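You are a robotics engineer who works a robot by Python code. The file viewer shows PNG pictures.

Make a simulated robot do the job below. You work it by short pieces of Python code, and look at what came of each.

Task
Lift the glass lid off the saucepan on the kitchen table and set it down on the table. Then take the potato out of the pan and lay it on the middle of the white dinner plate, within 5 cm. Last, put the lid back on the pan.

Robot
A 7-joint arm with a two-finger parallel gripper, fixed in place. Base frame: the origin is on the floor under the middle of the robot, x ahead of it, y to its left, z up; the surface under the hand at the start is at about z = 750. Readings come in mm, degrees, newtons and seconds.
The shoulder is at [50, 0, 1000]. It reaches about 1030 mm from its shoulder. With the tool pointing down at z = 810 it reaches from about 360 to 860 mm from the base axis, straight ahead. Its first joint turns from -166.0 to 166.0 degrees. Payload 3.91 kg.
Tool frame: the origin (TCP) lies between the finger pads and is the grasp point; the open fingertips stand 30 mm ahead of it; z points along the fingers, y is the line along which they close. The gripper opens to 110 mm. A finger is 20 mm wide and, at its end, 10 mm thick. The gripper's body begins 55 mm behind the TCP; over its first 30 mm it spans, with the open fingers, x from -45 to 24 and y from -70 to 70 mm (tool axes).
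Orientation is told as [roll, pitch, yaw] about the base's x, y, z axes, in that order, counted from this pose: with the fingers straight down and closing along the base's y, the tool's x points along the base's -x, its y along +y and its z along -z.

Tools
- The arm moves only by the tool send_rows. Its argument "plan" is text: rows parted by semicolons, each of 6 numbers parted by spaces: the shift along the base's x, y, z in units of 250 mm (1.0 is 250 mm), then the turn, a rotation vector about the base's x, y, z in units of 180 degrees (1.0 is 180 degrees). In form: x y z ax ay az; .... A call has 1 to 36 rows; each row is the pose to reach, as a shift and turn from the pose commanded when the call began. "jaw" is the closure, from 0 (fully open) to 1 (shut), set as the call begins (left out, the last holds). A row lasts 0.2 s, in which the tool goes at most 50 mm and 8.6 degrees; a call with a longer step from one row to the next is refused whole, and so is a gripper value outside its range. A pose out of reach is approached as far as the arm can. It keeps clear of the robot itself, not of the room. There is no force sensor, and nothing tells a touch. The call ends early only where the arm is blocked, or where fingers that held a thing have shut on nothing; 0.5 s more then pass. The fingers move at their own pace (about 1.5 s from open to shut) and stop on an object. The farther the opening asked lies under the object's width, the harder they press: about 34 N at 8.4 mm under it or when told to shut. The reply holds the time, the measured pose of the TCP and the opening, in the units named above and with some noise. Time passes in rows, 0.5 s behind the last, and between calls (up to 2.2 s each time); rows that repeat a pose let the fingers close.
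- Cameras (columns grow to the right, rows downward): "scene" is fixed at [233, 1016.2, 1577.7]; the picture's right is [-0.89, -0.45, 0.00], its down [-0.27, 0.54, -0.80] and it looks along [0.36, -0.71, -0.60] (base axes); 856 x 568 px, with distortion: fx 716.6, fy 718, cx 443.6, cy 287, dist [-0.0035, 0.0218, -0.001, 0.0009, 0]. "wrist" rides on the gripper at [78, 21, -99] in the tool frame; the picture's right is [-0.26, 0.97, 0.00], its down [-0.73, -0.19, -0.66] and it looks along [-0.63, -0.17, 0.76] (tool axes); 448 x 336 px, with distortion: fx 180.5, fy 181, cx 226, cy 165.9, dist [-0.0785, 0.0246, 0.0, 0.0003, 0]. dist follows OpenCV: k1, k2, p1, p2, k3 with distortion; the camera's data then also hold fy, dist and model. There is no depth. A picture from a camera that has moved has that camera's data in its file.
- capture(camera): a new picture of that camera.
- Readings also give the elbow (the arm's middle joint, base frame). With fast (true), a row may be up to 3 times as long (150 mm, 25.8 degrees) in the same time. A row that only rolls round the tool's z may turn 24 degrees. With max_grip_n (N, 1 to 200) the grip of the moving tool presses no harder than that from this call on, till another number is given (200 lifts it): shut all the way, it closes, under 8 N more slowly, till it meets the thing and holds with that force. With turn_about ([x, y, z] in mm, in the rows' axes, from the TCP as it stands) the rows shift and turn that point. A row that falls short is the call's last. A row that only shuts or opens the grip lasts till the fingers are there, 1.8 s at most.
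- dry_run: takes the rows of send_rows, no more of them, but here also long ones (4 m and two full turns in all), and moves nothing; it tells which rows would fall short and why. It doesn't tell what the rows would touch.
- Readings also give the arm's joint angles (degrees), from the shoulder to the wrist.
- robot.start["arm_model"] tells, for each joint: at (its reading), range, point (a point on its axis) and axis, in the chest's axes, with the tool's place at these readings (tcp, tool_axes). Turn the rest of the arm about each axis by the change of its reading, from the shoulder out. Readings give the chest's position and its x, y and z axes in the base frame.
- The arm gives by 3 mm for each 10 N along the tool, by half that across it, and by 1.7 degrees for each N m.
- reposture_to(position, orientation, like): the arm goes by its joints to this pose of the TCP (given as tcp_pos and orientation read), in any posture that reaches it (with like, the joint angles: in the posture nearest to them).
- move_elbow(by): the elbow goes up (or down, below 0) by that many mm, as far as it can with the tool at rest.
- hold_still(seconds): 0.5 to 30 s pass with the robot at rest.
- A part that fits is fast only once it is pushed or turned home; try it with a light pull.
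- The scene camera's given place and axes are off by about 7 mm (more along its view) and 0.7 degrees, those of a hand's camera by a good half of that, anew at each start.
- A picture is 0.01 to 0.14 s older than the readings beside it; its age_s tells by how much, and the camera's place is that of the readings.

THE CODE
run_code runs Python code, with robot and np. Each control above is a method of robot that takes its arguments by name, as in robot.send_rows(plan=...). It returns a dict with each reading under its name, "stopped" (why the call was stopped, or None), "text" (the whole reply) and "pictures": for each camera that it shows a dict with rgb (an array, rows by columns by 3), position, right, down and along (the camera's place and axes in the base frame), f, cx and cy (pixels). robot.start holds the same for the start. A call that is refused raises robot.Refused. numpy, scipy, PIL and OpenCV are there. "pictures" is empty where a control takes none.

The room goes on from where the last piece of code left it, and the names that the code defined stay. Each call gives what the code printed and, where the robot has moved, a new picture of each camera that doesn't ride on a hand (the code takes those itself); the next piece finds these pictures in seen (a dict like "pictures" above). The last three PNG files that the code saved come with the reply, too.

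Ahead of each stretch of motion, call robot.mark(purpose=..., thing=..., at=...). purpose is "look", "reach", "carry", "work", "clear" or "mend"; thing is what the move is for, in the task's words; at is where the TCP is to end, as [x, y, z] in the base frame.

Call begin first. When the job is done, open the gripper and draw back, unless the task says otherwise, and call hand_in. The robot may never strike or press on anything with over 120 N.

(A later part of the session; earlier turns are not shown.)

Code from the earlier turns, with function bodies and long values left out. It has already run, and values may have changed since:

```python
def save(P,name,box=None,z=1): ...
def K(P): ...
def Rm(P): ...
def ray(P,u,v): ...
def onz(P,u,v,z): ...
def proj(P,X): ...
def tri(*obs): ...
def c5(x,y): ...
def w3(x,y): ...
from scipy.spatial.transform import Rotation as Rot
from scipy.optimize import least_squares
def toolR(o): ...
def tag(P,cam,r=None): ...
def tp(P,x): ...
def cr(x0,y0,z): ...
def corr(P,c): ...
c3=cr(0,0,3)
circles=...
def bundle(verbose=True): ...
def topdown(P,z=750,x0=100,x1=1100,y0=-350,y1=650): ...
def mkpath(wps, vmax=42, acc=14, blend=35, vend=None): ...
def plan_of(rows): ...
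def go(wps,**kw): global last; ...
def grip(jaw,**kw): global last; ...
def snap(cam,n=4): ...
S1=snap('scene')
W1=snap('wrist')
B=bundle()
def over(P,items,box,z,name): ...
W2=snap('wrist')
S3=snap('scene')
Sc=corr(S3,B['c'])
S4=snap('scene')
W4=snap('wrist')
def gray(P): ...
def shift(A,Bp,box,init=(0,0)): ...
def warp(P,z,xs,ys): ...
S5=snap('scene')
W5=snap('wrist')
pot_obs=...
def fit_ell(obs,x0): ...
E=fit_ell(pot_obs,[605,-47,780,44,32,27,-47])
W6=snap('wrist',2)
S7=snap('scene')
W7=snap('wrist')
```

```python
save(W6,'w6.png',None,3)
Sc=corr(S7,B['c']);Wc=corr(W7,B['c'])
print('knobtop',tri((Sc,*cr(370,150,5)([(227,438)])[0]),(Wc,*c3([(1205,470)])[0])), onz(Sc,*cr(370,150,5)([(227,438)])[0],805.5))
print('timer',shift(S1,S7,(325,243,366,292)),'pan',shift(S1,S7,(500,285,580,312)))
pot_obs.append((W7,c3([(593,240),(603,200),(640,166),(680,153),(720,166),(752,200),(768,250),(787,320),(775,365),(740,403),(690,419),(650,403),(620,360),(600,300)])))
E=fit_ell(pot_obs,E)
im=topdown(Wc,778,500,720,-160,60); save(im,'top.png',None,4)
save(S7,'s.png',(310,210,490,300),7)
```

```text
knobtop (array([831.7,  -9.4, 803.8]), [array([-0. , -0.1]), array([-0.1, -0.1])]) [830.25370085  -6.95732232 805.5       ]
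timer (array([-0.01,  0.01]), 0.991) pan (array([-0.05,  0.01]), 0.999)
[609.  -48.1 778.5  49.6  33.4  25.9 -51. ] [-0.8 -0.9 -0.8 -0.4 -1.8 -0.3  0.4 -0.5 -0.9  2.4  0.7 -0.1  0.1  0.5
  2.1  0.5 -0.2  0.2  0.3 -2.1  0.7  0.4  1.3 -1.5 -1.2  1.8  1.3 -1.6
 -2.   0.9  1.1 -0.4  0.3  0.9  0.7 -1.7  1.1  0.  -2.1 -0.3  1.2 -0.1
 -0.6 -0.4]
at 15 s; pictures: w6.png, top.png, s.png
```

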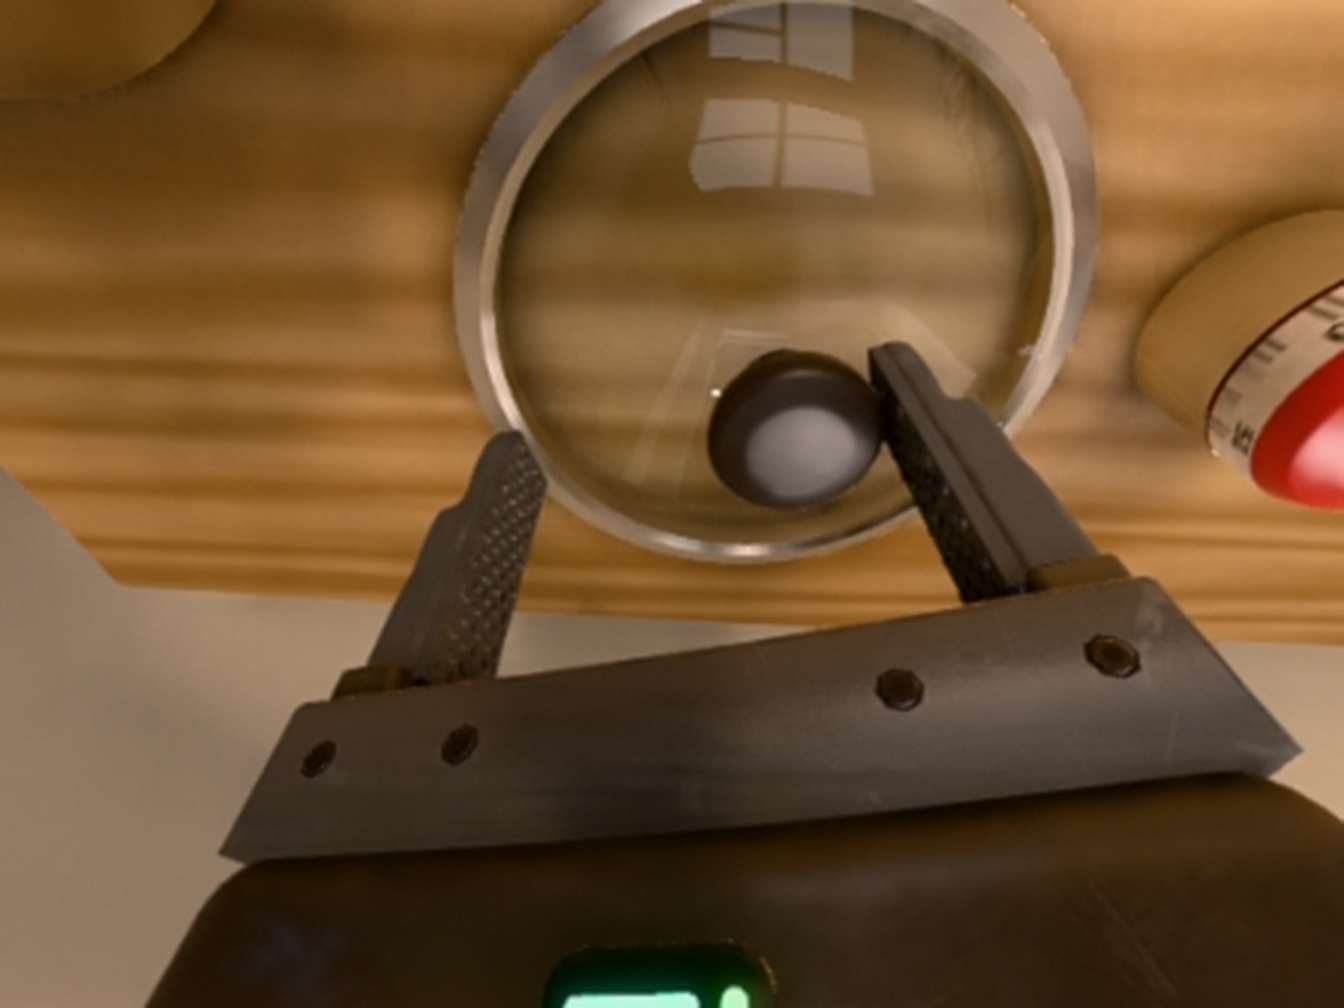

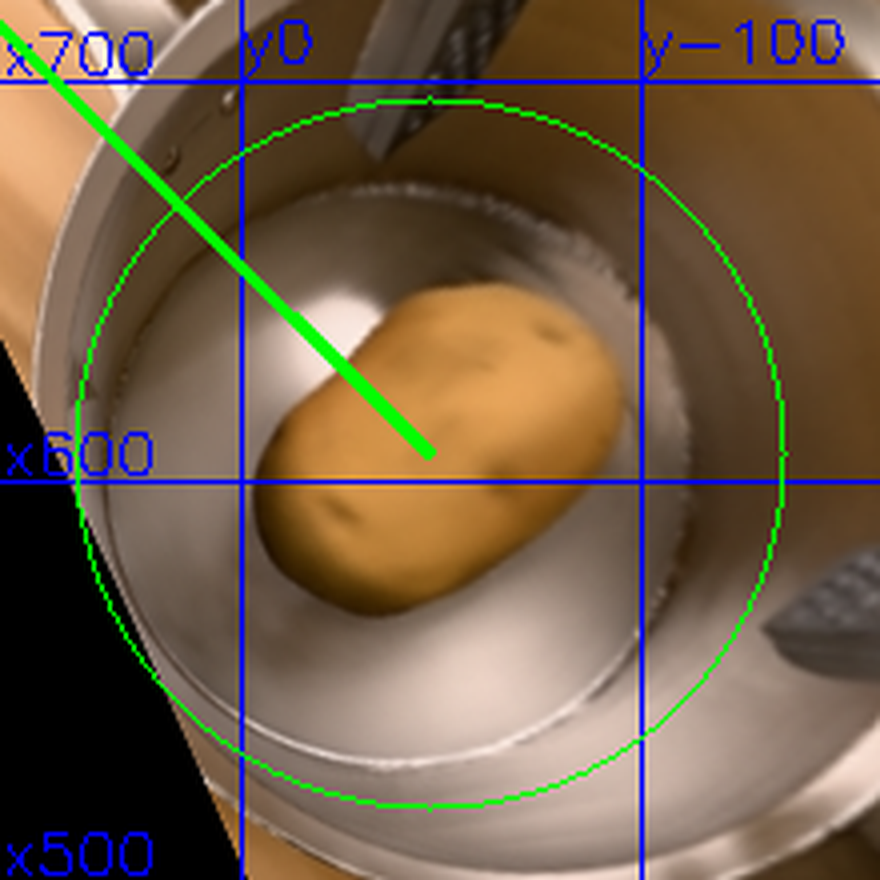

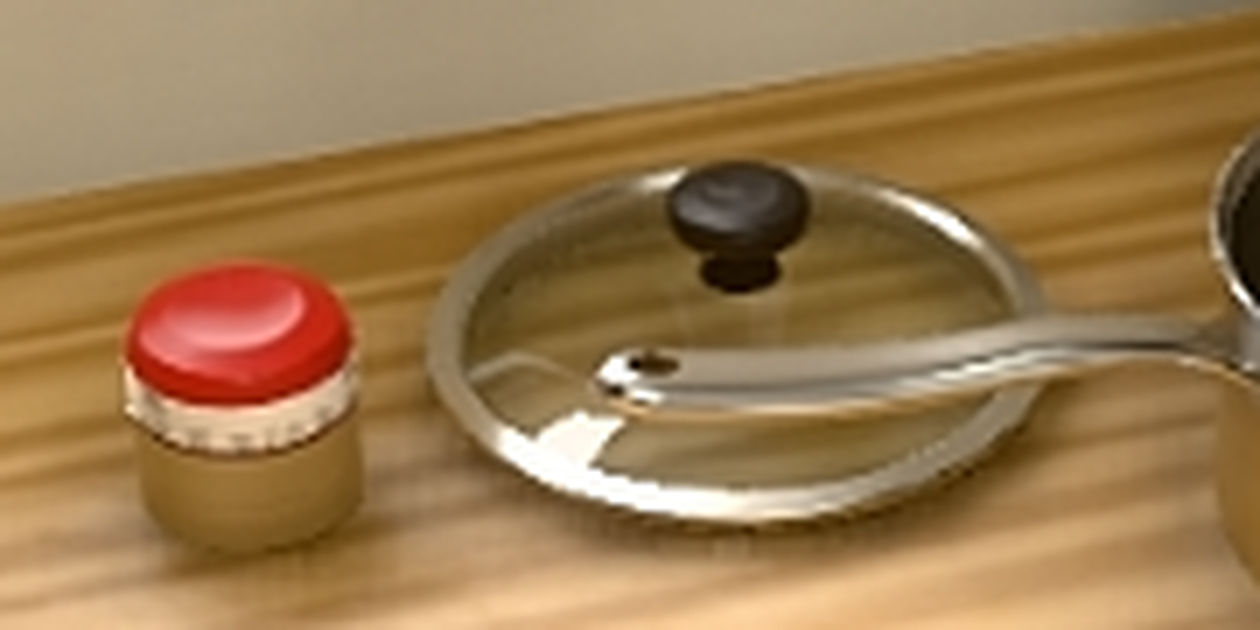

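```python
robot.mark(purpose='reach',thing='potato',at=[608.5,-48.3,795])
r=go([(608.5,-48.3,795,-51)],acc=12,vend=8)
grip(1.0,max_grip_n=20)
S8=snap('scene');W8=snap('wrist')
save(W8,'w.png',None,3); save(S8,'s.png',(460,170,620,320),6)
```

```text
7 rows None time: 17.0
tcp_pos: [607.4, -47.7, 795.1]
orientation: [0.0, 0.0, -51.2]
width: 91.3
joint angles: [-5.6, 39.7, -13.5, 105.5, 14.4, 36.5, 34.6]
elbow: [346.6, 18.3, 1298.3]
joints allow a turn about the tool's z of: [170.0, -270.0]
chest position: [-0.2, 0.1, 999.9]
chest axes: [[1.0, 0.0, -0.0001], [0.0, 1.0, 0.0], [0.0001, 0.0, 1.0]]
None time: 18.7
tcp_pos: [607.6, -47.6, 795.4]
orientation: [0.0, 0.0, -51.2]
width: 65.2
joint angles: [-5.6, 39.7, -13.5, 105.4, 14.4, 36.6, 34.6]
elbow: [346.6, 18.3, 1298.3]
joints allow a turn about the tool's z of: [170.0, -270.0]
chest position: [-0.2, 0.1, 999.9]
chest axes: [[1.0, 0.0, -0.0001], [0.0, 1.0, 0.0], [0.0001, 0.0, 1.0]]
at 19 s; pictures: scene, w.png, s.png
```

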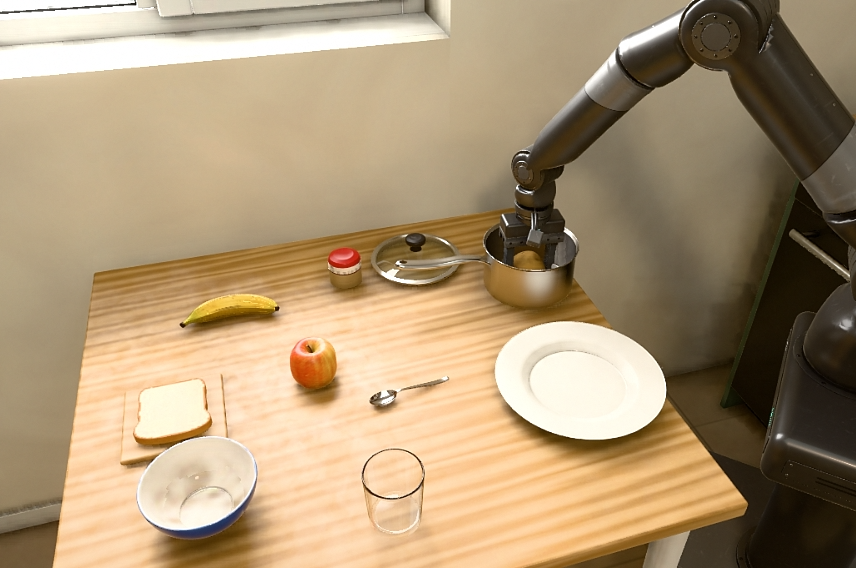

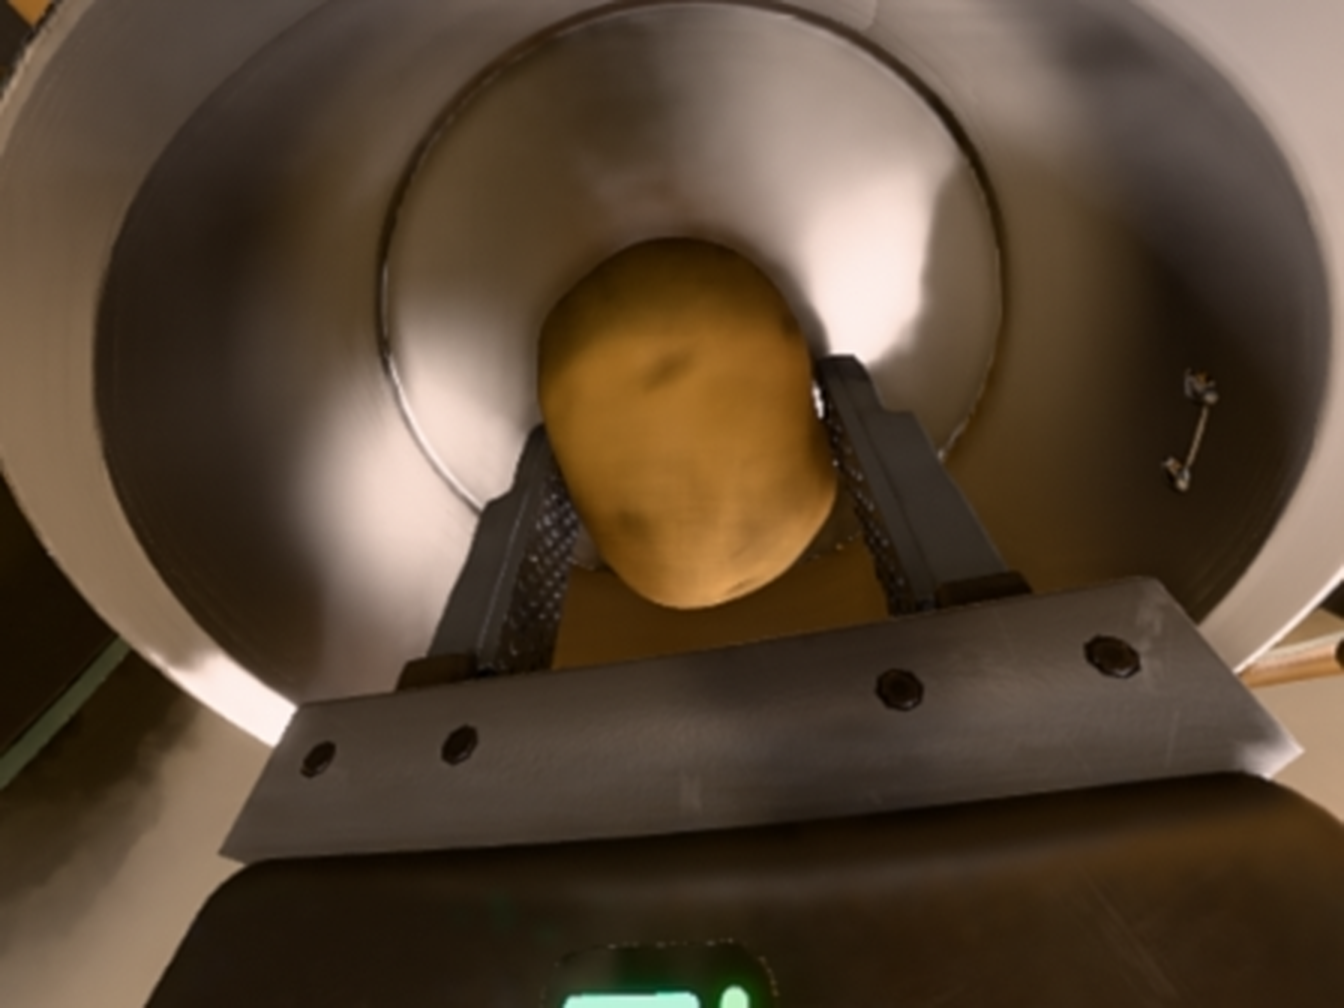

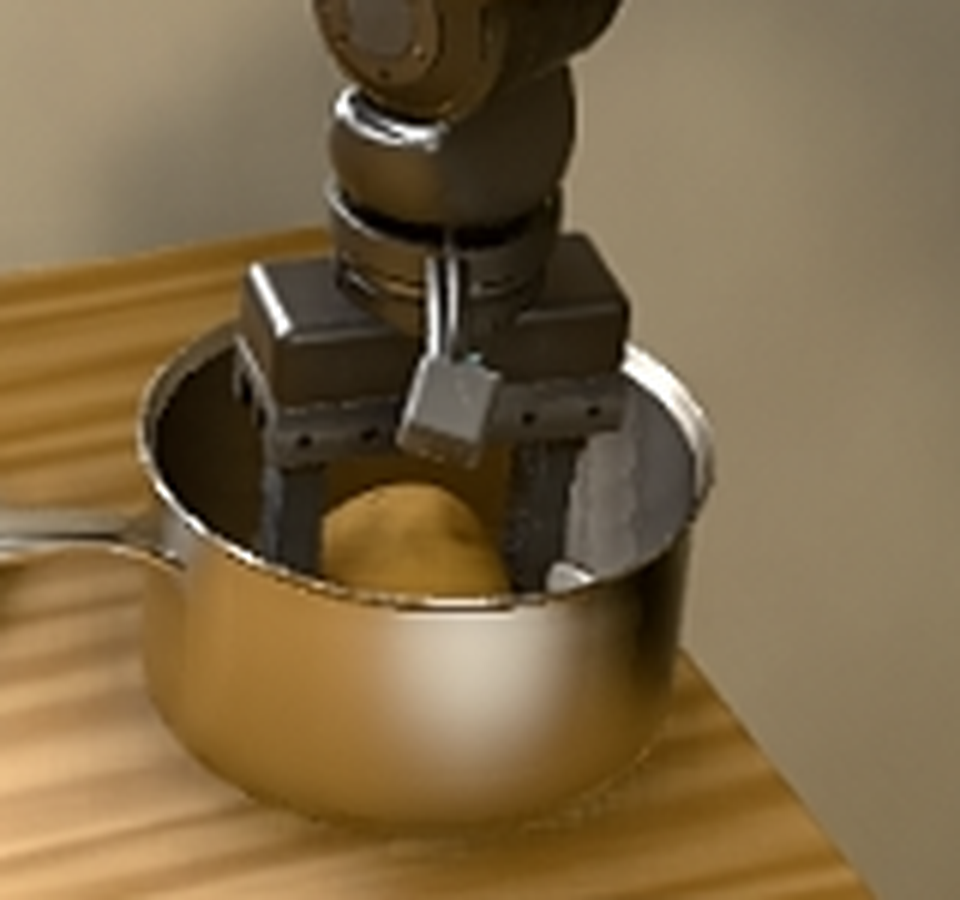

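```python
circles['floor']=([607,-47,754,80],[(W7,c3([(480,230),(495,145),(545,72),(620,22),(690,10),(770,28),(850,95),(892,200),(880,300),(820,388),(700,441),(570,405),(500,325)])),
 (W8,c3([(383,300),(400,195),(450,110),(540,35),(690,-2),(850,37),(945,118),(995,215),(1003,300),(980,400),(400,395),(450,475)])),
 (W2,c3([(497,230),(520,135),(570,70),(850,110),(884,215),(865,320),(520,335),(570,385)]))])
B0=B; B=bundle()
print(robot.dry_run(plan=plan_of(np.array([[608.5,-48.3,925,-51],[427,178.5,925,-40],[427,178.5,795,-40.]])))['text'])
```

```text
cam [-4.51  3.1   6.98 -0.09  0.22  0.7  -4.39 -1.61  9.16 -0.09  0.08 -0.13] known [-0.5  0.8 -0.   0.  -1.7 -1.2 -1.5  0.2 -1.5 -1.  -0.3  1.4 -0.5 -0.1
 -0.3 -1.8  0.1 -1.  -0.8 -1.3  0.8 -1.9  1.3 -0. ]
hole [778.9 126.8 844.8] sd [1.5 1.1 1.4] rms 0.6
spoon [619.  260.6 749.3] sd [1.8 1.8 2.7] rms 0.0
jar [917.2 112.3 803.6] sd [2.1 1.4 1.8] rms 0.4
knobtop [606.6 -46.  890.1] sd [1.  1.1 2. ] rms 0.08
rim [606.7 -46.5 840.1  90. ] sd [0.6 0.6 0.9 0.4] rms 0.87
plate [425.3 178.9 775.  133.9] sd [0.9 1.  1.8 0.7] rms 0.86
well [426.4 179.9 758.   76.9] sd [0.9 1.1 2.  0.5] rms 0.64
knob [606.5 -45.8 885.8  20.6] sd [0.7 0.7 1.6 0.3] rms 0.44
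floor [606.4 -44.9 753.2  82.3] sd [0.4 0.6 1.3 0.6] rms 0.82
every row is in reach
at 19 s; pictures: scene
```

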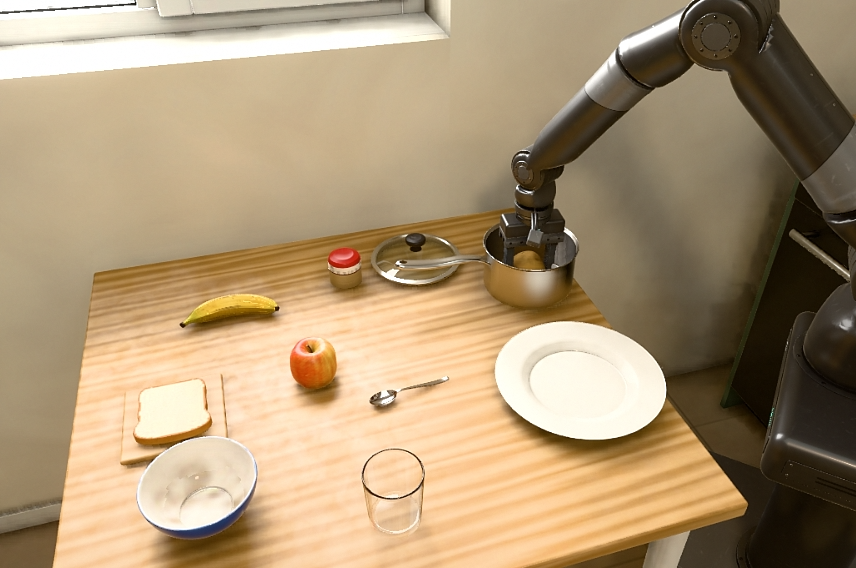

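```python
robot.mark(purpose='carry',thing='potato',at=[426,179.5,798.5])
r=go([(608.5,-48.3,928,-51),(426,179.5,905,-45),(426,179.5,798.5,-45)],blend=[38,70],vmax=38,acc=12,vend=4.5)
S9=snap('scene');W9=snap('wrist')
save(W9,'w.png',None,3); save(S9,'s.png',(490,280,690,450),5)
```

```text
19 rows None time: 22.8
tcp_pos: [424.6, 180.2, 798.4]
orientation: [0.0, -0.2, -45.2]
width: 65.2
joint angles: [-32.5, 27.0, -7.7, 130.4, 8.5, 23.0, 63.0]
elbow: [240.8, 118.7, 1355.5]
joints allow a turn about the tool's z of: [160.0, -300.0]
chest position: [-0.2, 0.2, 999.9]
chest axes: [[1.0, 0.0, -0.0001], [0.0, 1.0, -0.0001], [0.0001, 0.0001, 1.0]]
at 23 s; pictures: scene, w.png, s.png
```

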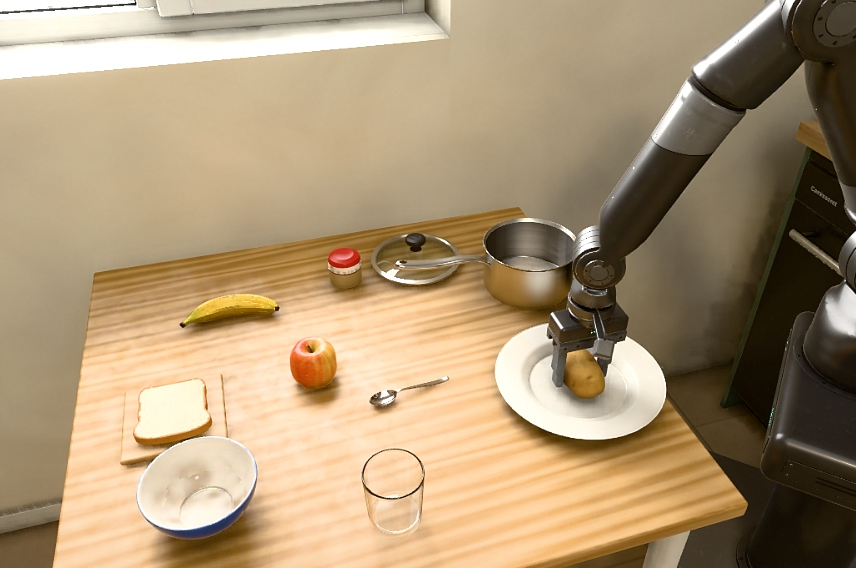

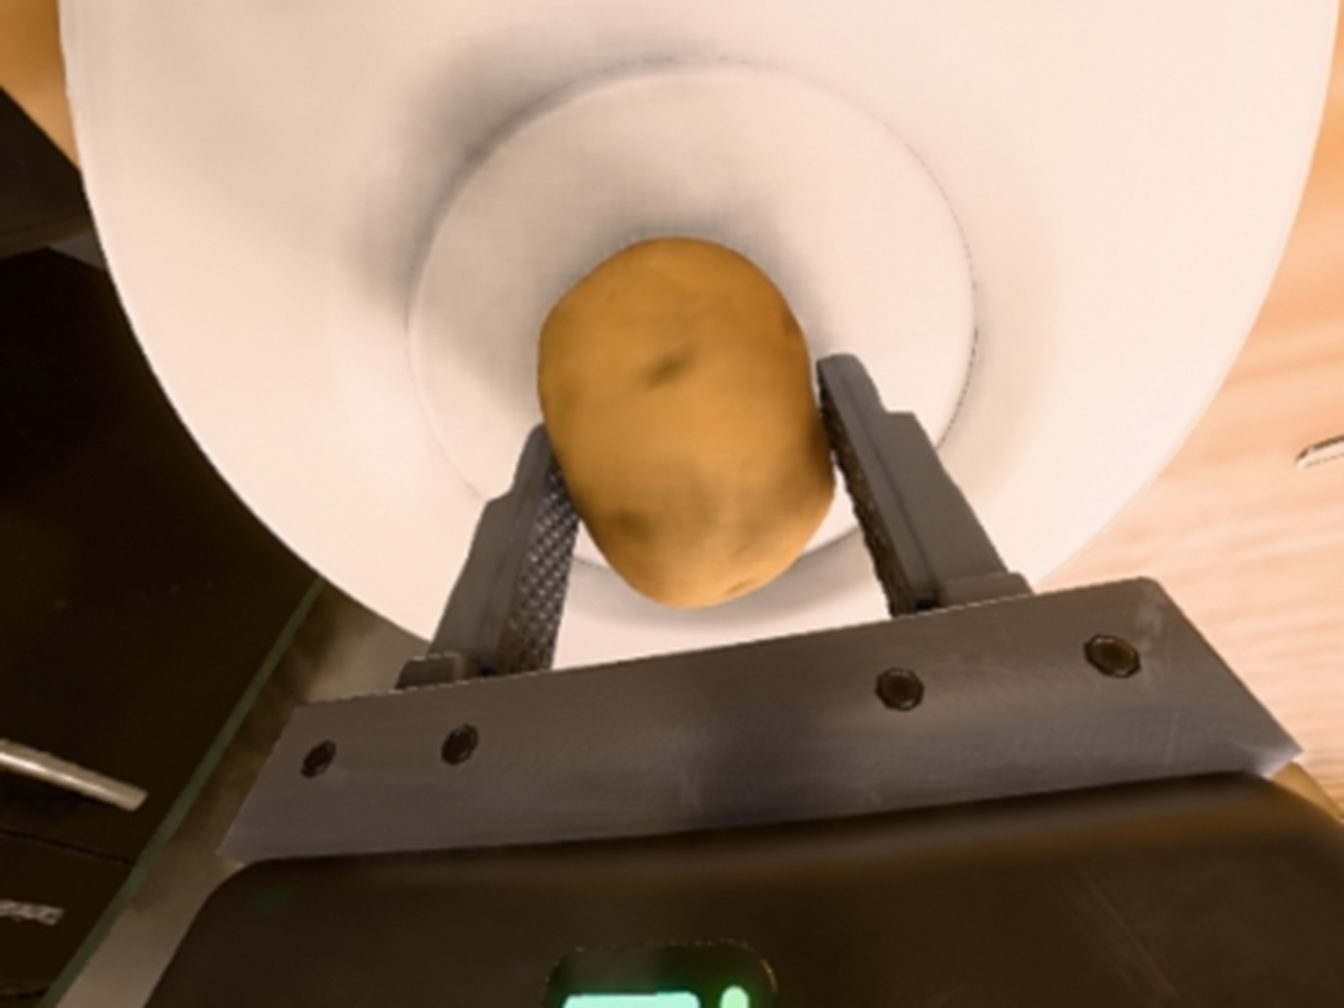

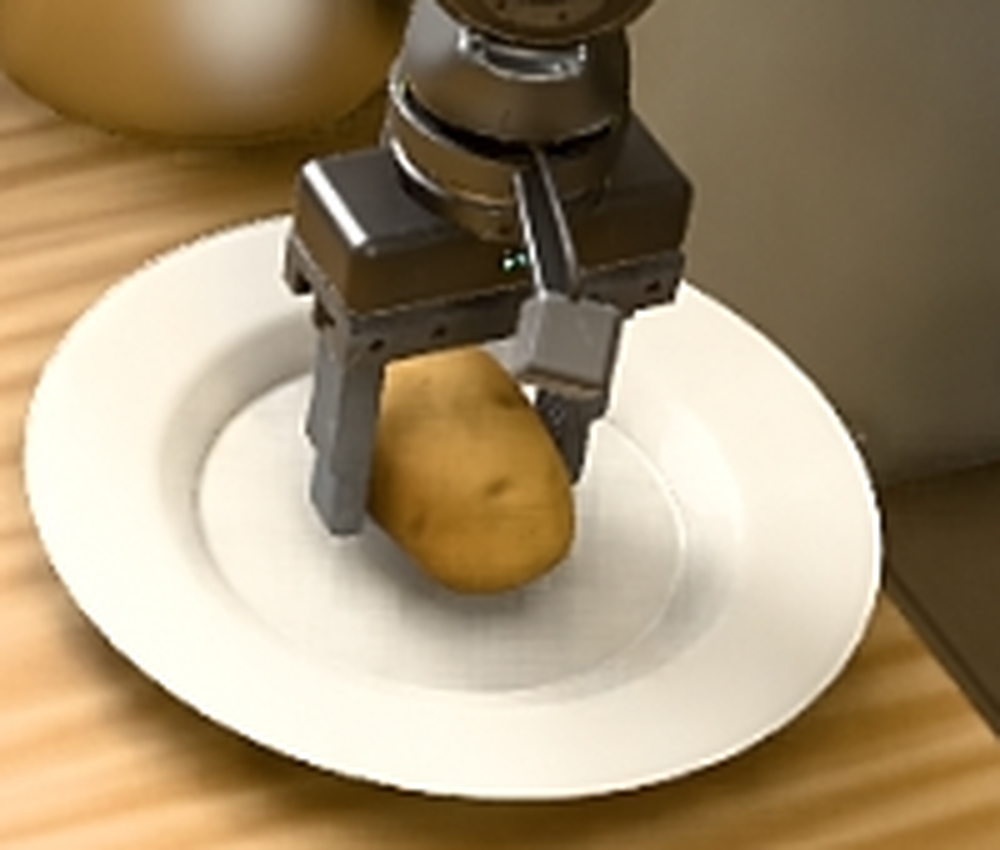

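```python
circles['well'][1].append((W9,c3([(408,330),(425,235),(480,150),(570,88),(680,60),(790,72),(890,128),(955,220),(977,330),(960,410),(440,455)])))
circles['plate'][1].append((W9,c3([(59,10),(75,150),(115,290),(185,425),(290,550),(400,625),(1338,10),(1315,170),(1270,320),(1190,455),(1080,555)])))
B=bundle()
print(shift(W8,W9,(200,108,245,140)))
```

```text
cam [-2.88  3.97  9.98 -0.11  0.23  1.   -3.57 -1.46  9.53 -0.19  0.28  0.18] known [-0.9  0.9  0.1  0.3 -1.7 -1.  -1.5  0.6 -1.7 -1.1 -0.6  1.2 -0.8 -0.2
 -0.6 -2.   0.1 -0.9 -0.8 -1.3  0.5 -2.1  1.  -0.1]
hole [777.7 126.4 843.7] sd [1.2 1.  1.3] rms 0.54
spoon [617.4 259.1 748.7] sd [1.5 1.7 2.4] rms 0.02
jar [915.7 112.1 801.9] sd [1.8 1.3 1.7] rms 0.39
knobtop [606.4 -45.9 890.3] sd [1.  1.1 2. ] rms 0.02
rim [606.2 -46.8 840.3  89.8] sd [0.5 0.6 0.8 0.3] rms 0.85
plate [424.7 176.7 774.9 133.7] sd [0.4 0.6 0.8 0.4] rms 1.42
well [424.7 178.3 758.4  76.9] sd [0.4 0.6 1.1 0.4] rms 0.8
knob [606.2 -45.8 886.2  20.5] sd [0.7 0.7 1.6 0.3] rms 0.45
floor [606.3 -45.4 752.1  82.7] sd [0.4 0.6 1.3 0.5] rms 0.9
(array([ 2.07, -1.4 ]), 0.702)
at 23 s; pictures: none, as the robot has not moved
```

```python
robot.mark(purpose='carry',thing='potato',at=[426,179.5,796])
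r=go([(426,179.5,796,-45)],acc=8,vend=4)
S10=snap('scene');W10=snap('wrist'); Sc=corr(S10,B['c'])
print('gripper',shift(S9,S10,(548,305,628,345),(0,1)),proj(Sc,[426,179.5,796+75])-proj(Sc,[426,179.5,798.5+75]))
print('potato',shift(S9,S10,(568,378,608,402),(0,1)),shift(W9,W10,(190,70,265,140)))
```

```text
2 rows None time: 23.4
tcp_pos: [425.2, 180.3, 796.4]
orientation: [0.0, -0.2, -45.2]
width: 65.2
joint angles: [-32.4, 27.2, -7.6, 130.4, 8.6, 22.7, 62.9]
elbow: [246.0, 119.0, 1354.5]
joints allow a turn about the tool's z of: [160.0, -300.0]
chest position: [-0.2, 0.2, 999.9]
chest axes: [[1.0, 0.0, -0.0001], [0.0, 1.0, -0.0001], [0.0001, 0.0001, 1.0]]
gripper (array([-0.33,  1.1 ]), 0.97) [[-0.21872731  1.27123256]]
potato (array([-0.22,  0.68]), 0.98) (array([ 0.03, -0.08]), 0.997)
at 23 s; pictures: scene
```

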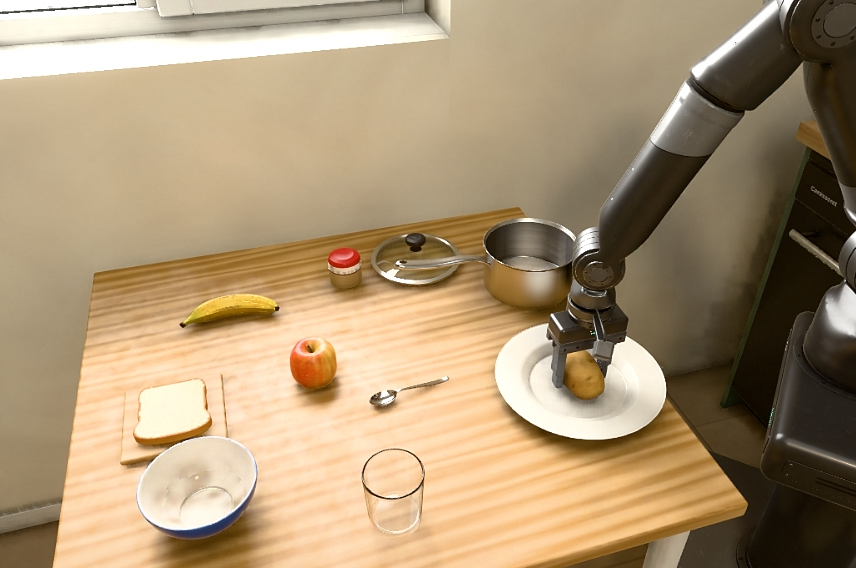

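```python
robot.mark(purpose='clear',thing='potato',at=[426,179.5,796])
grip(0.2)
W11=snap('wrist',2); save(W11,'w11.png',None,2)
robot.mark(purpose='reach',thing='glass lid',at=[832,-7.5,820])
r=go([(426,179.5,915,-45),(832,-7.5,935,-25),(832,-7.5,820,-25)],blend=[65,65],vmax=46,acc=14,vend=8)
S12=snap('scene');W12=snap('wrist')
save(W12,'w.png',None,3); save(S12,'s.png',(340,160,500,300),7)
```

```text
None time: 24.2
tcp_pos: [425.2, 180.4, 796.0]
orientation: [0.0, -0.1, -45.2]
width: 88.0
joint angles: [-32.4, 27.3, -7.6, 130.4, 8.7, 22.7, 62.9]
elbow: [246.0, 119.0, 1354.5]
joints allow a turn about the tool's z of: [160.0, -300.0]
chest position: [-0.2, 0.2, 999.9]
chest axes: [[1.0, 0.0, -0.0001], [0.0, 1.0, -0.0001], [0.0001, 0.0001, 1.0]]
19 rows None time: 28.5
tcp_pos: [832.3, -6.4, 818.3]
orientation: [0.1, -0.2, -24.9]
width: 88.0
joint angles: [-2.4, 65.0, -7.5, 47.8, 7.2, 67.3, 21.4]
elbow: [446.5, 13.6, 1143.6]
joints allow a turn about the tool's z of: [160.0, -210.0]
chest position: [-0.2, 0.1, 999.9]
chest axes: [[1.0, 0.0001, -0.0001], [-0.0001, 1.0, 0.0], [0.0001, 0.0, 1.0]]
at 28 s; pictures: scene, w11.png, w.png, s.png
```

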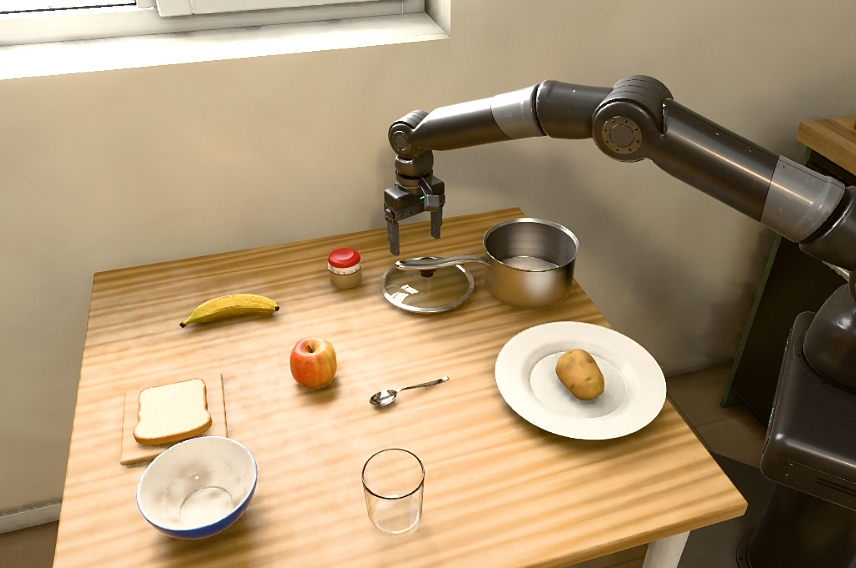

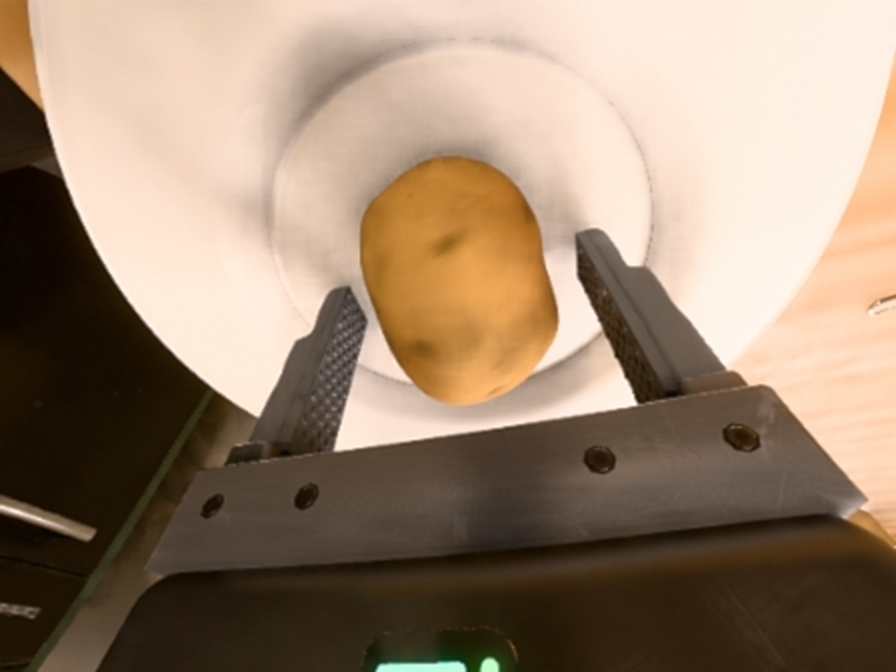

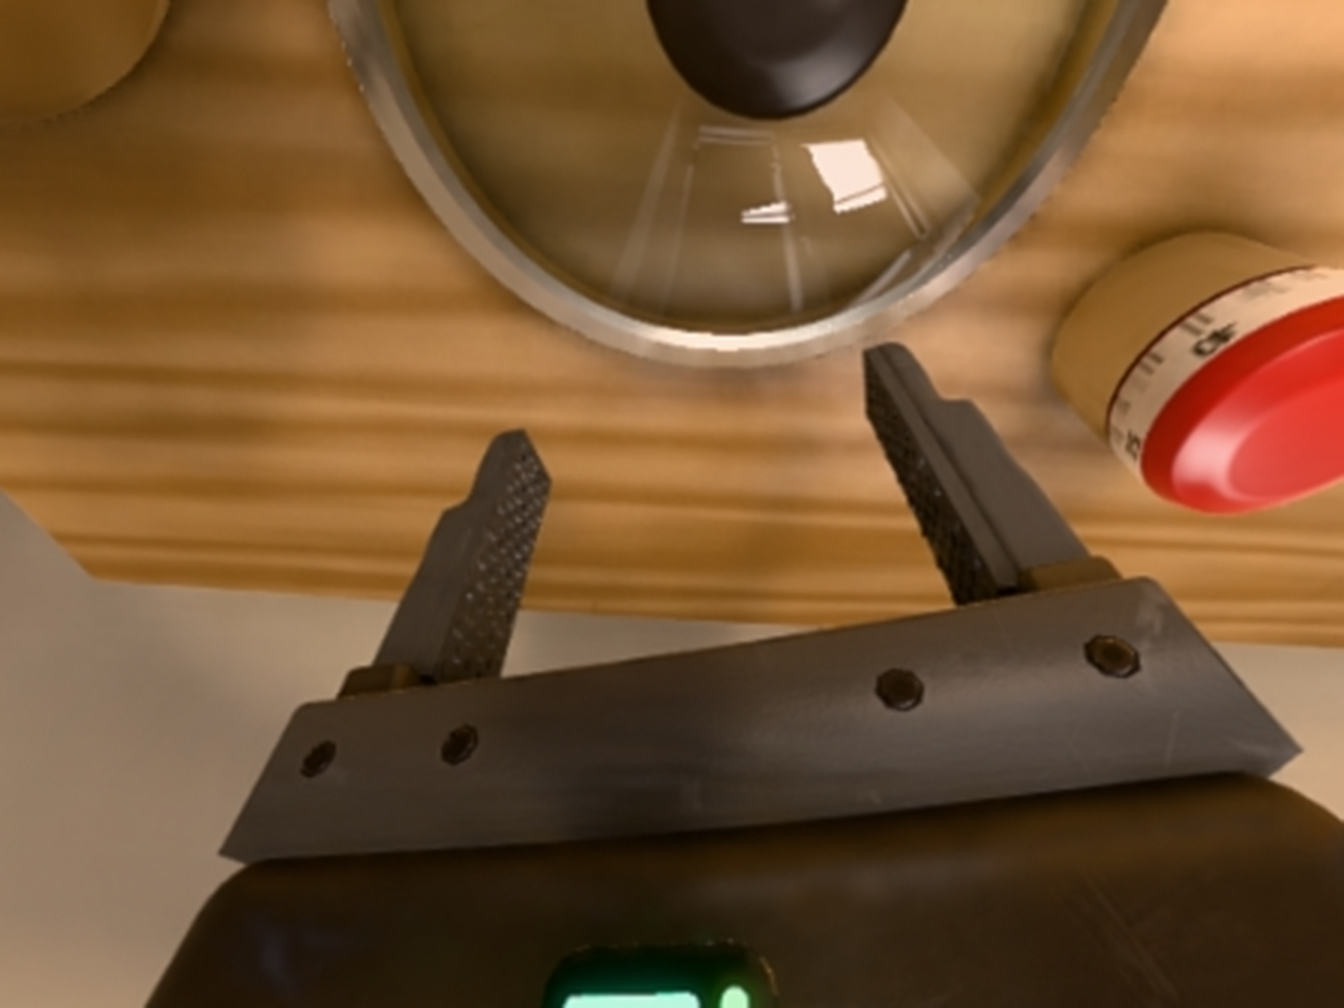

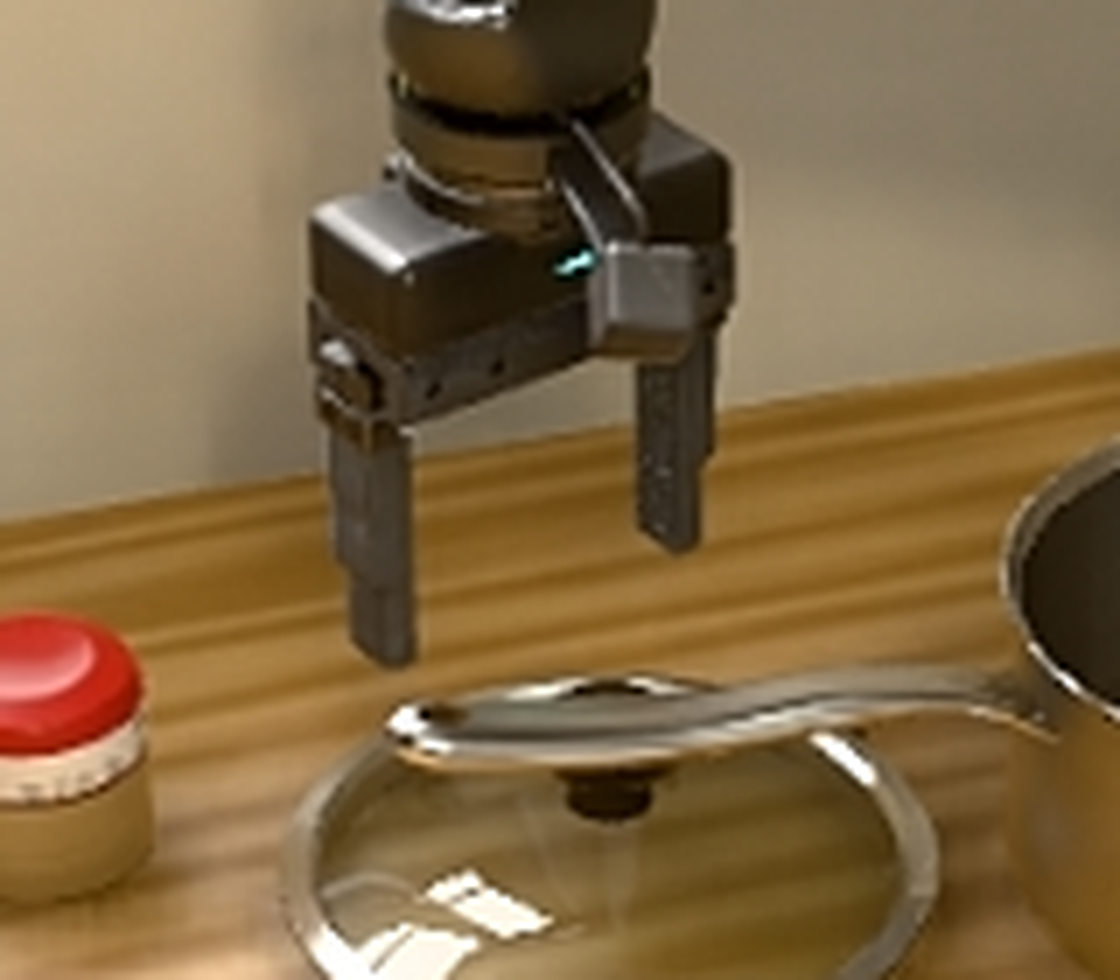

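```python
Sc=corr(S12,B0['c']);Wc=corr(W12,B0['c'])
print('timer',shift(S1,S12,(325,243,366,292)),'pan',shift(S7,S12,(500,285,580,312)))
save(S12,'s.png',(370,235,510,325),9)
def fitc(obs,z,r,x0):
    def res(x): return np.concatenate([[np.linalg.norm(onz(P,u,v,z)[:2]-x[:2])-r for u,v in uv] for P,uv in obs])
    s=least_squares(res,x0); print(s.x.round(1),s.fun.round(1)); return s.x
wl=c3([(329,10),(365,105),(420,200),(490,275),(580,335),(720,367),(830,356),(950,295),(1040,205),(1110,105),(1164,10)])
fitc([(Wc,wl)],755.5,90.5,[770,60])
fitc([(Wc,c3([(648,10),(670,65),(720,108),(775,120),(830,102),(880,55),(905,5)]))],801,20.5,[770,60])
print(onz(Sc,*cr(340,160,7)([(610,798)])[0],779))
```

```text
timer (array([0.  , 0.02]), 0.994) pan (array([0.31, 0.09]), 0.973)
[773.2  55.6] [ 0.5  0.9  0.9  0.  -0.5 -1.4  0.5  1.   0.1  0.1  0.8]
[772.3  56.7] [-0.1  0.2 -0.1 -0.   0.   0.1 -0.1]
[769.8845757   56.31170511 779.        ]
at 28 s; pictures: s.png
```

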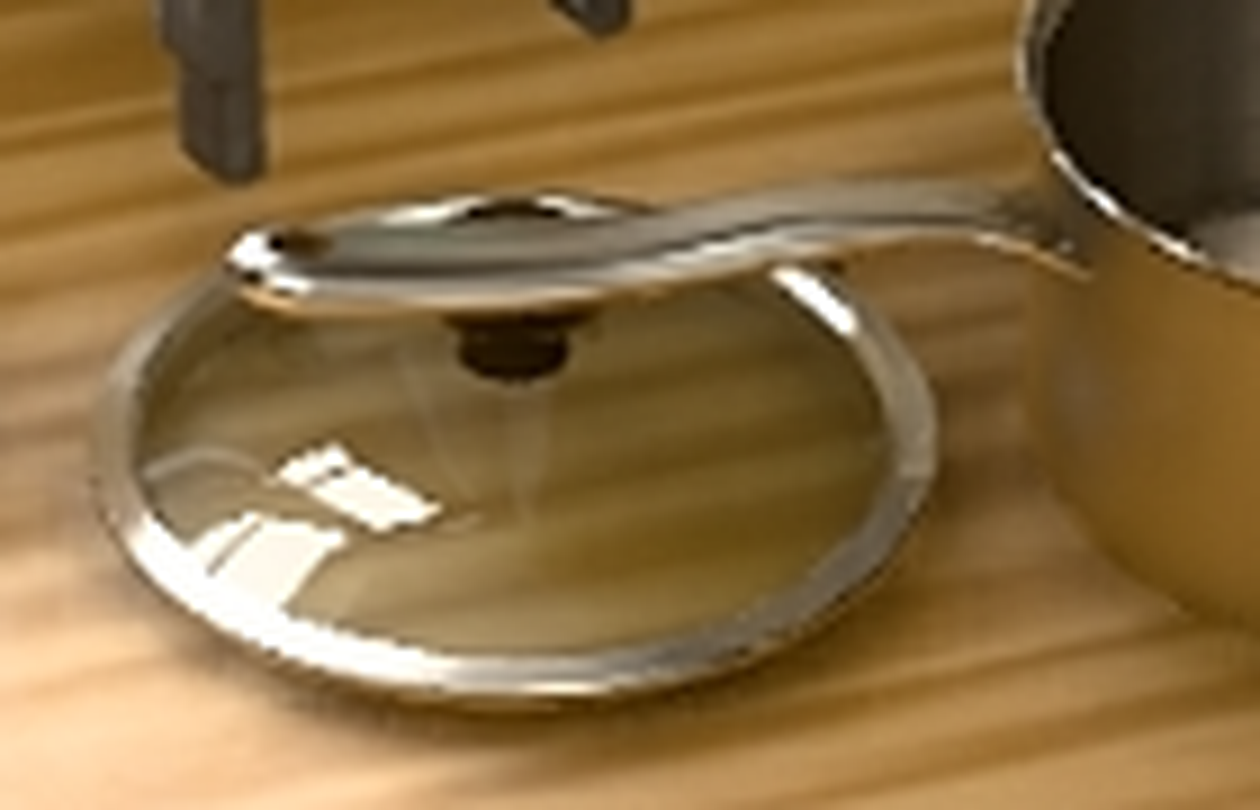

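```python
W12b=snap('wrist'); print('lid still?',shift(W12,W12b,(190,0,320,130)))
pc=np.array([606.5,-46.5]); hd=np.array([.706,.708]); hn=np.array([.708,-.706])
def onplane(P,u,v,off=0):
    d=ray(P,u,v);o=P['position'];t=(off-(o[:2]-pc)@hn)/(d[:2]@hn);X=o+d*t;return round((X[:2]-pc)@hd),round(X[2])
c9=cr(370,235,9)
print('top',[onplane(Sc,*p) for p in c9([(260,230),(400,226),(550,220),(700,203),(850,180),(1000,185)])])
print('bottom',[onplane(Sc,*p) for p in c9([(280,310),(400,318),(550,312),(700,285),(850,250),(1000,245)])])
W1c=corr(W1,B0['c'])
print([((onz(W1c,*p,843)[:2]-pc)@np.c_[hd,hn]).round() for p in c3([(1050,296),(1050,338),(1150,306),(1150,356),(1240,317),(1240,370),(1281,340)])])
```

```text
lid still? (array([-0., -0.]), 1.0)
top [(252, 851), (224, 847), (193, 842), (162, 840), (130, 839), (98, 831)]
bottom [(248, 832), (224, 824), (193, 819), (162, 820), (130, 822), (97, 816)]
[array([144., -11.]), array([153.,   6.]), array([188., -12.]), array([203.,   9.]), array([230., -12.]), array([250.,  11.]), array([257.,  -4.])]
at 28 s; pictures: none, as the robot has not moved
```

```python
robot.mark(purpose='mend',thing='glass lid',at=[772.5,56,820.5])
r=go([(805,21,825,-38),(772.5,55.5,820.5,-45)],blend=30,acc=10,vend=8)
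S13=snap('scene');W13=snap('wrist')
save(W13,'w.png',None,3); save(S13,'s.png',(350,180,510,320),7)
```

```text
8 rows None time: 30.5
tcp_pos: [772.7, 55.9, 820.5]
orientation: [0.1, -0.1, -44.8]
width: 88.0
joint angles: [-10.5, 55.4, -11.2, 67.9, 11.0, 57.6, 42.9]
elbow: [415.5, 60.0, 1207.1]
joints allow a turn about the tool's z of: [150.0, -250.0]
chest position: [-0.2, 0.1, 999.9]
chest axes: [[1.0, 0.0001, -0.0001], [-0.0001, 1.0, 0.0], [0.0001, 0.0, 1.0]]
at 30 s; pictures: scene, w.png, s.png
```

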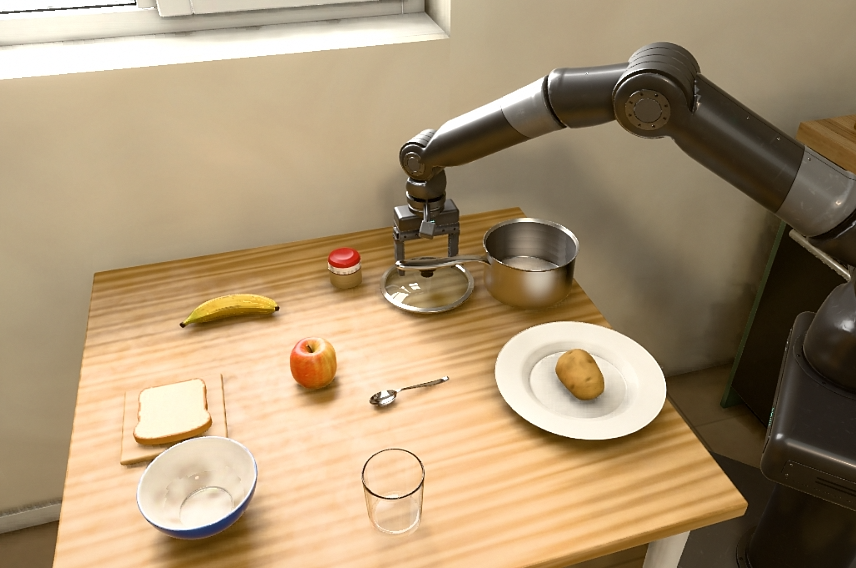

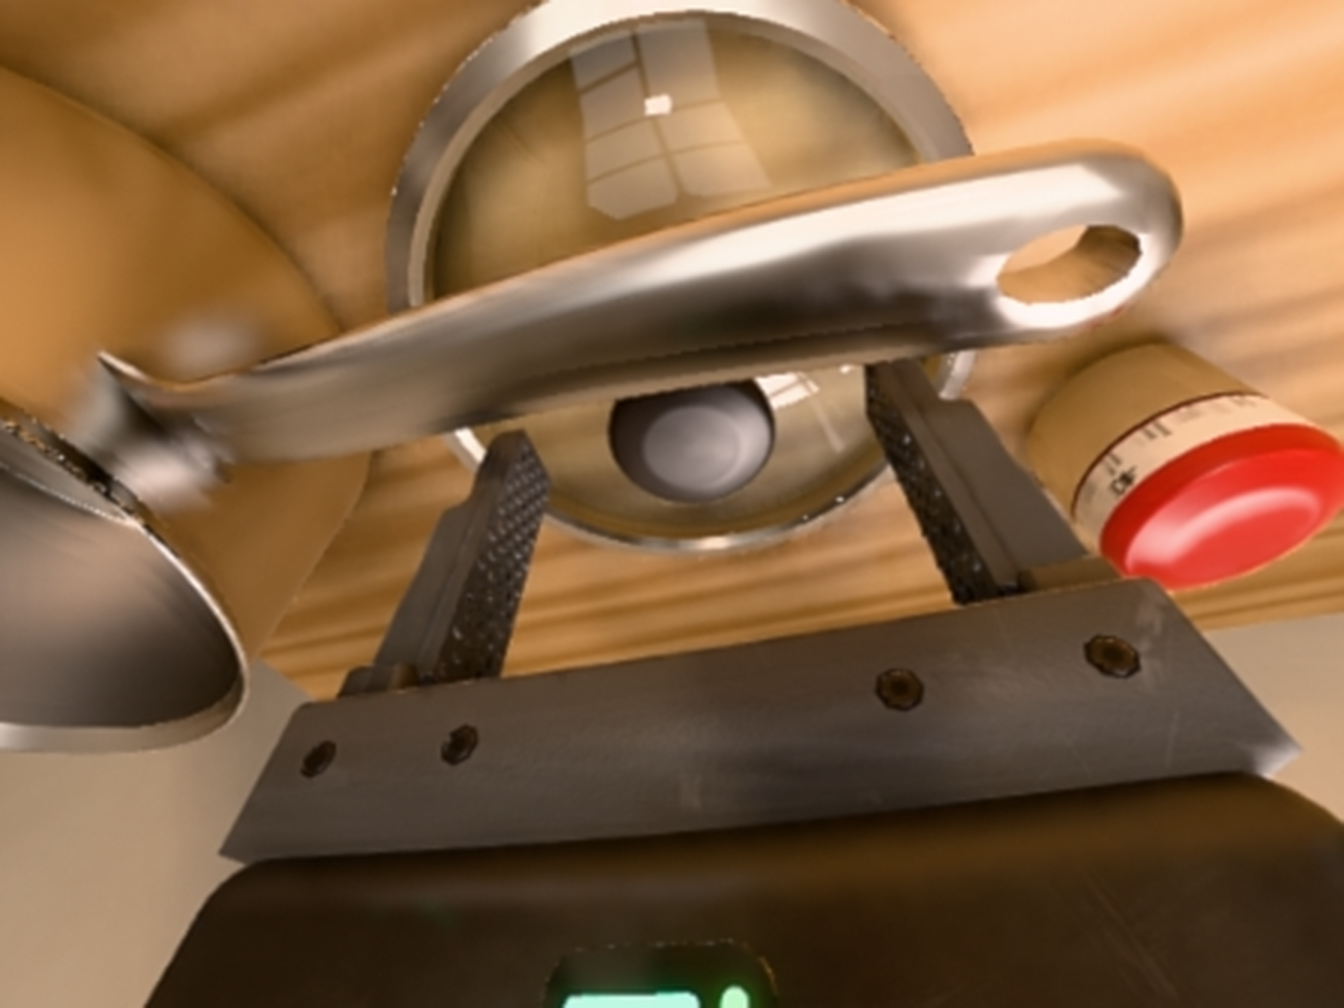

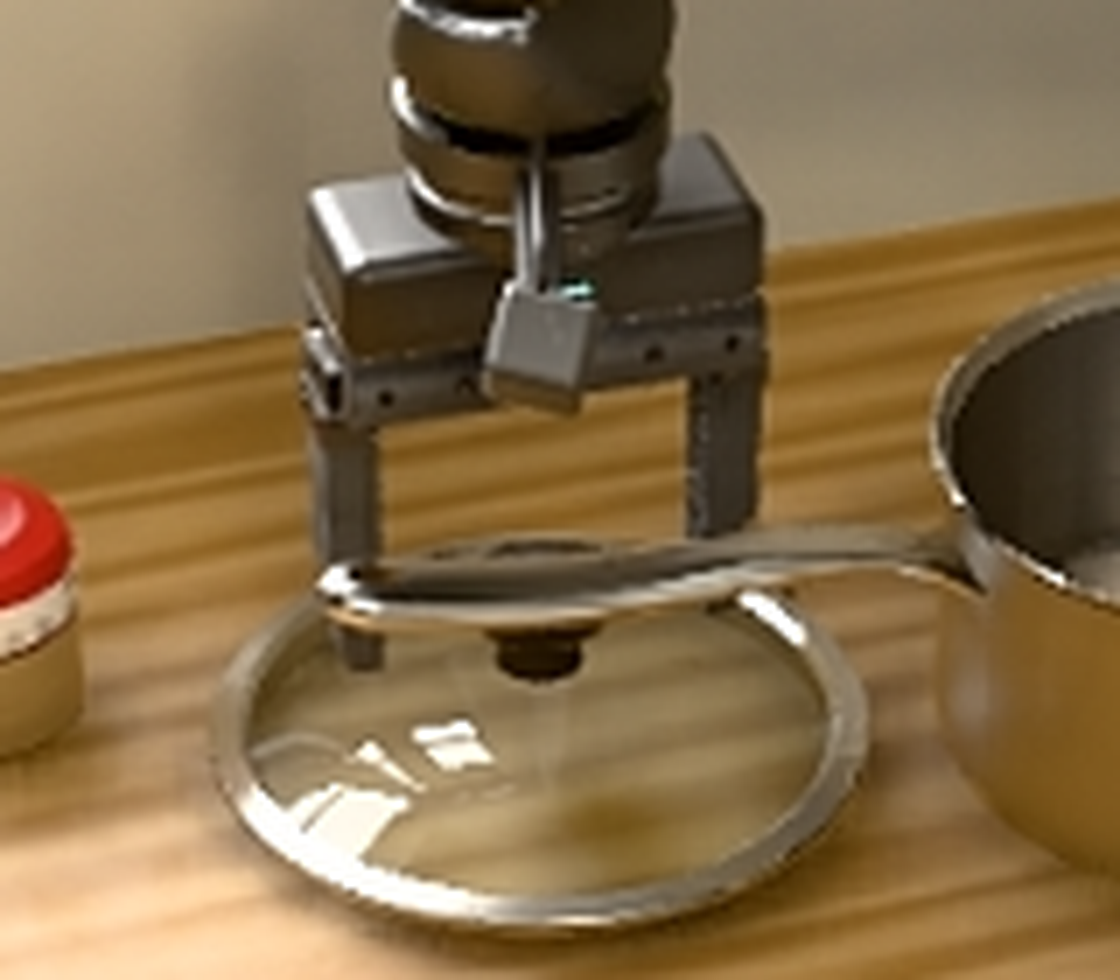

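```python
k4=fitc([(corr(W4,B0['c']),c3([(611,450),(625,492),(660,518),(697,525),(740,515),(770,485),(780,448)]))],801,20.5,[822,-27])
k13=fitc([(corr(W13,B0['c']),c3([(609,432),(622,468),(655,495),(692,503),(735,493),(764,465),(776,428)]))],801,20.5,[772,56])
o4=W4['R'][:2,:2].T@(k4-W4['tcp'][:2]); o13=W13['R'][:2,:2].T@(k13-W13['tcp'][:2]); print(o4,o13)
if np.abs(o13).max()<3.5:
    robot.mark(purpose='reach',thing='glass lid',at=[772.5,55.5,820.5])
    grip(1.0,max_grip_n=200)
    S14=snap('scene');W14=snap('wrist'); save(W14,'w.png',None,3)
    print(robot.dry_run(plan=plan_of(np.array([[832,-8,835,-45],[832,-8,965,-45],[606.5,-46.5,965,-45],[606.5,-46.5,905,-45.]])))['text'])
```

```text
[822.6 -28.9] [-0.1 -0.6 -0.2  0.3  0.4 -0.6 -0.3]
[770.8  56.3] [-0.  -0.5 -0.1  0.3  0.2 -0.6 -0.1]
[-0.83921709 -1.85200944] [ 1.60744768 -1.04180872]
None time: 32.1
tcp_pos: [772.8, 55.8, 820.6]
orientation: [0.1, 0.0, -44.8]
width: 40.0
joint angles: [-10.5, 55.5, -11.2, 67.8, 11.0, 57.7, 42.9]
elbow: [413.3, 57.3, 1203.3]
joints allow a turn about the tool's z of: [150.0, -250.0]
chest position: [-0.2, 0.1, 999.9]
chest axes: [[1.0, 0.0001, -0.0001], [-0.0001, 1.0, 0.0], [0.0001, 0.0, 1.0]]
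every row is in reach
at 32 s; pictures: scene, w.png
```

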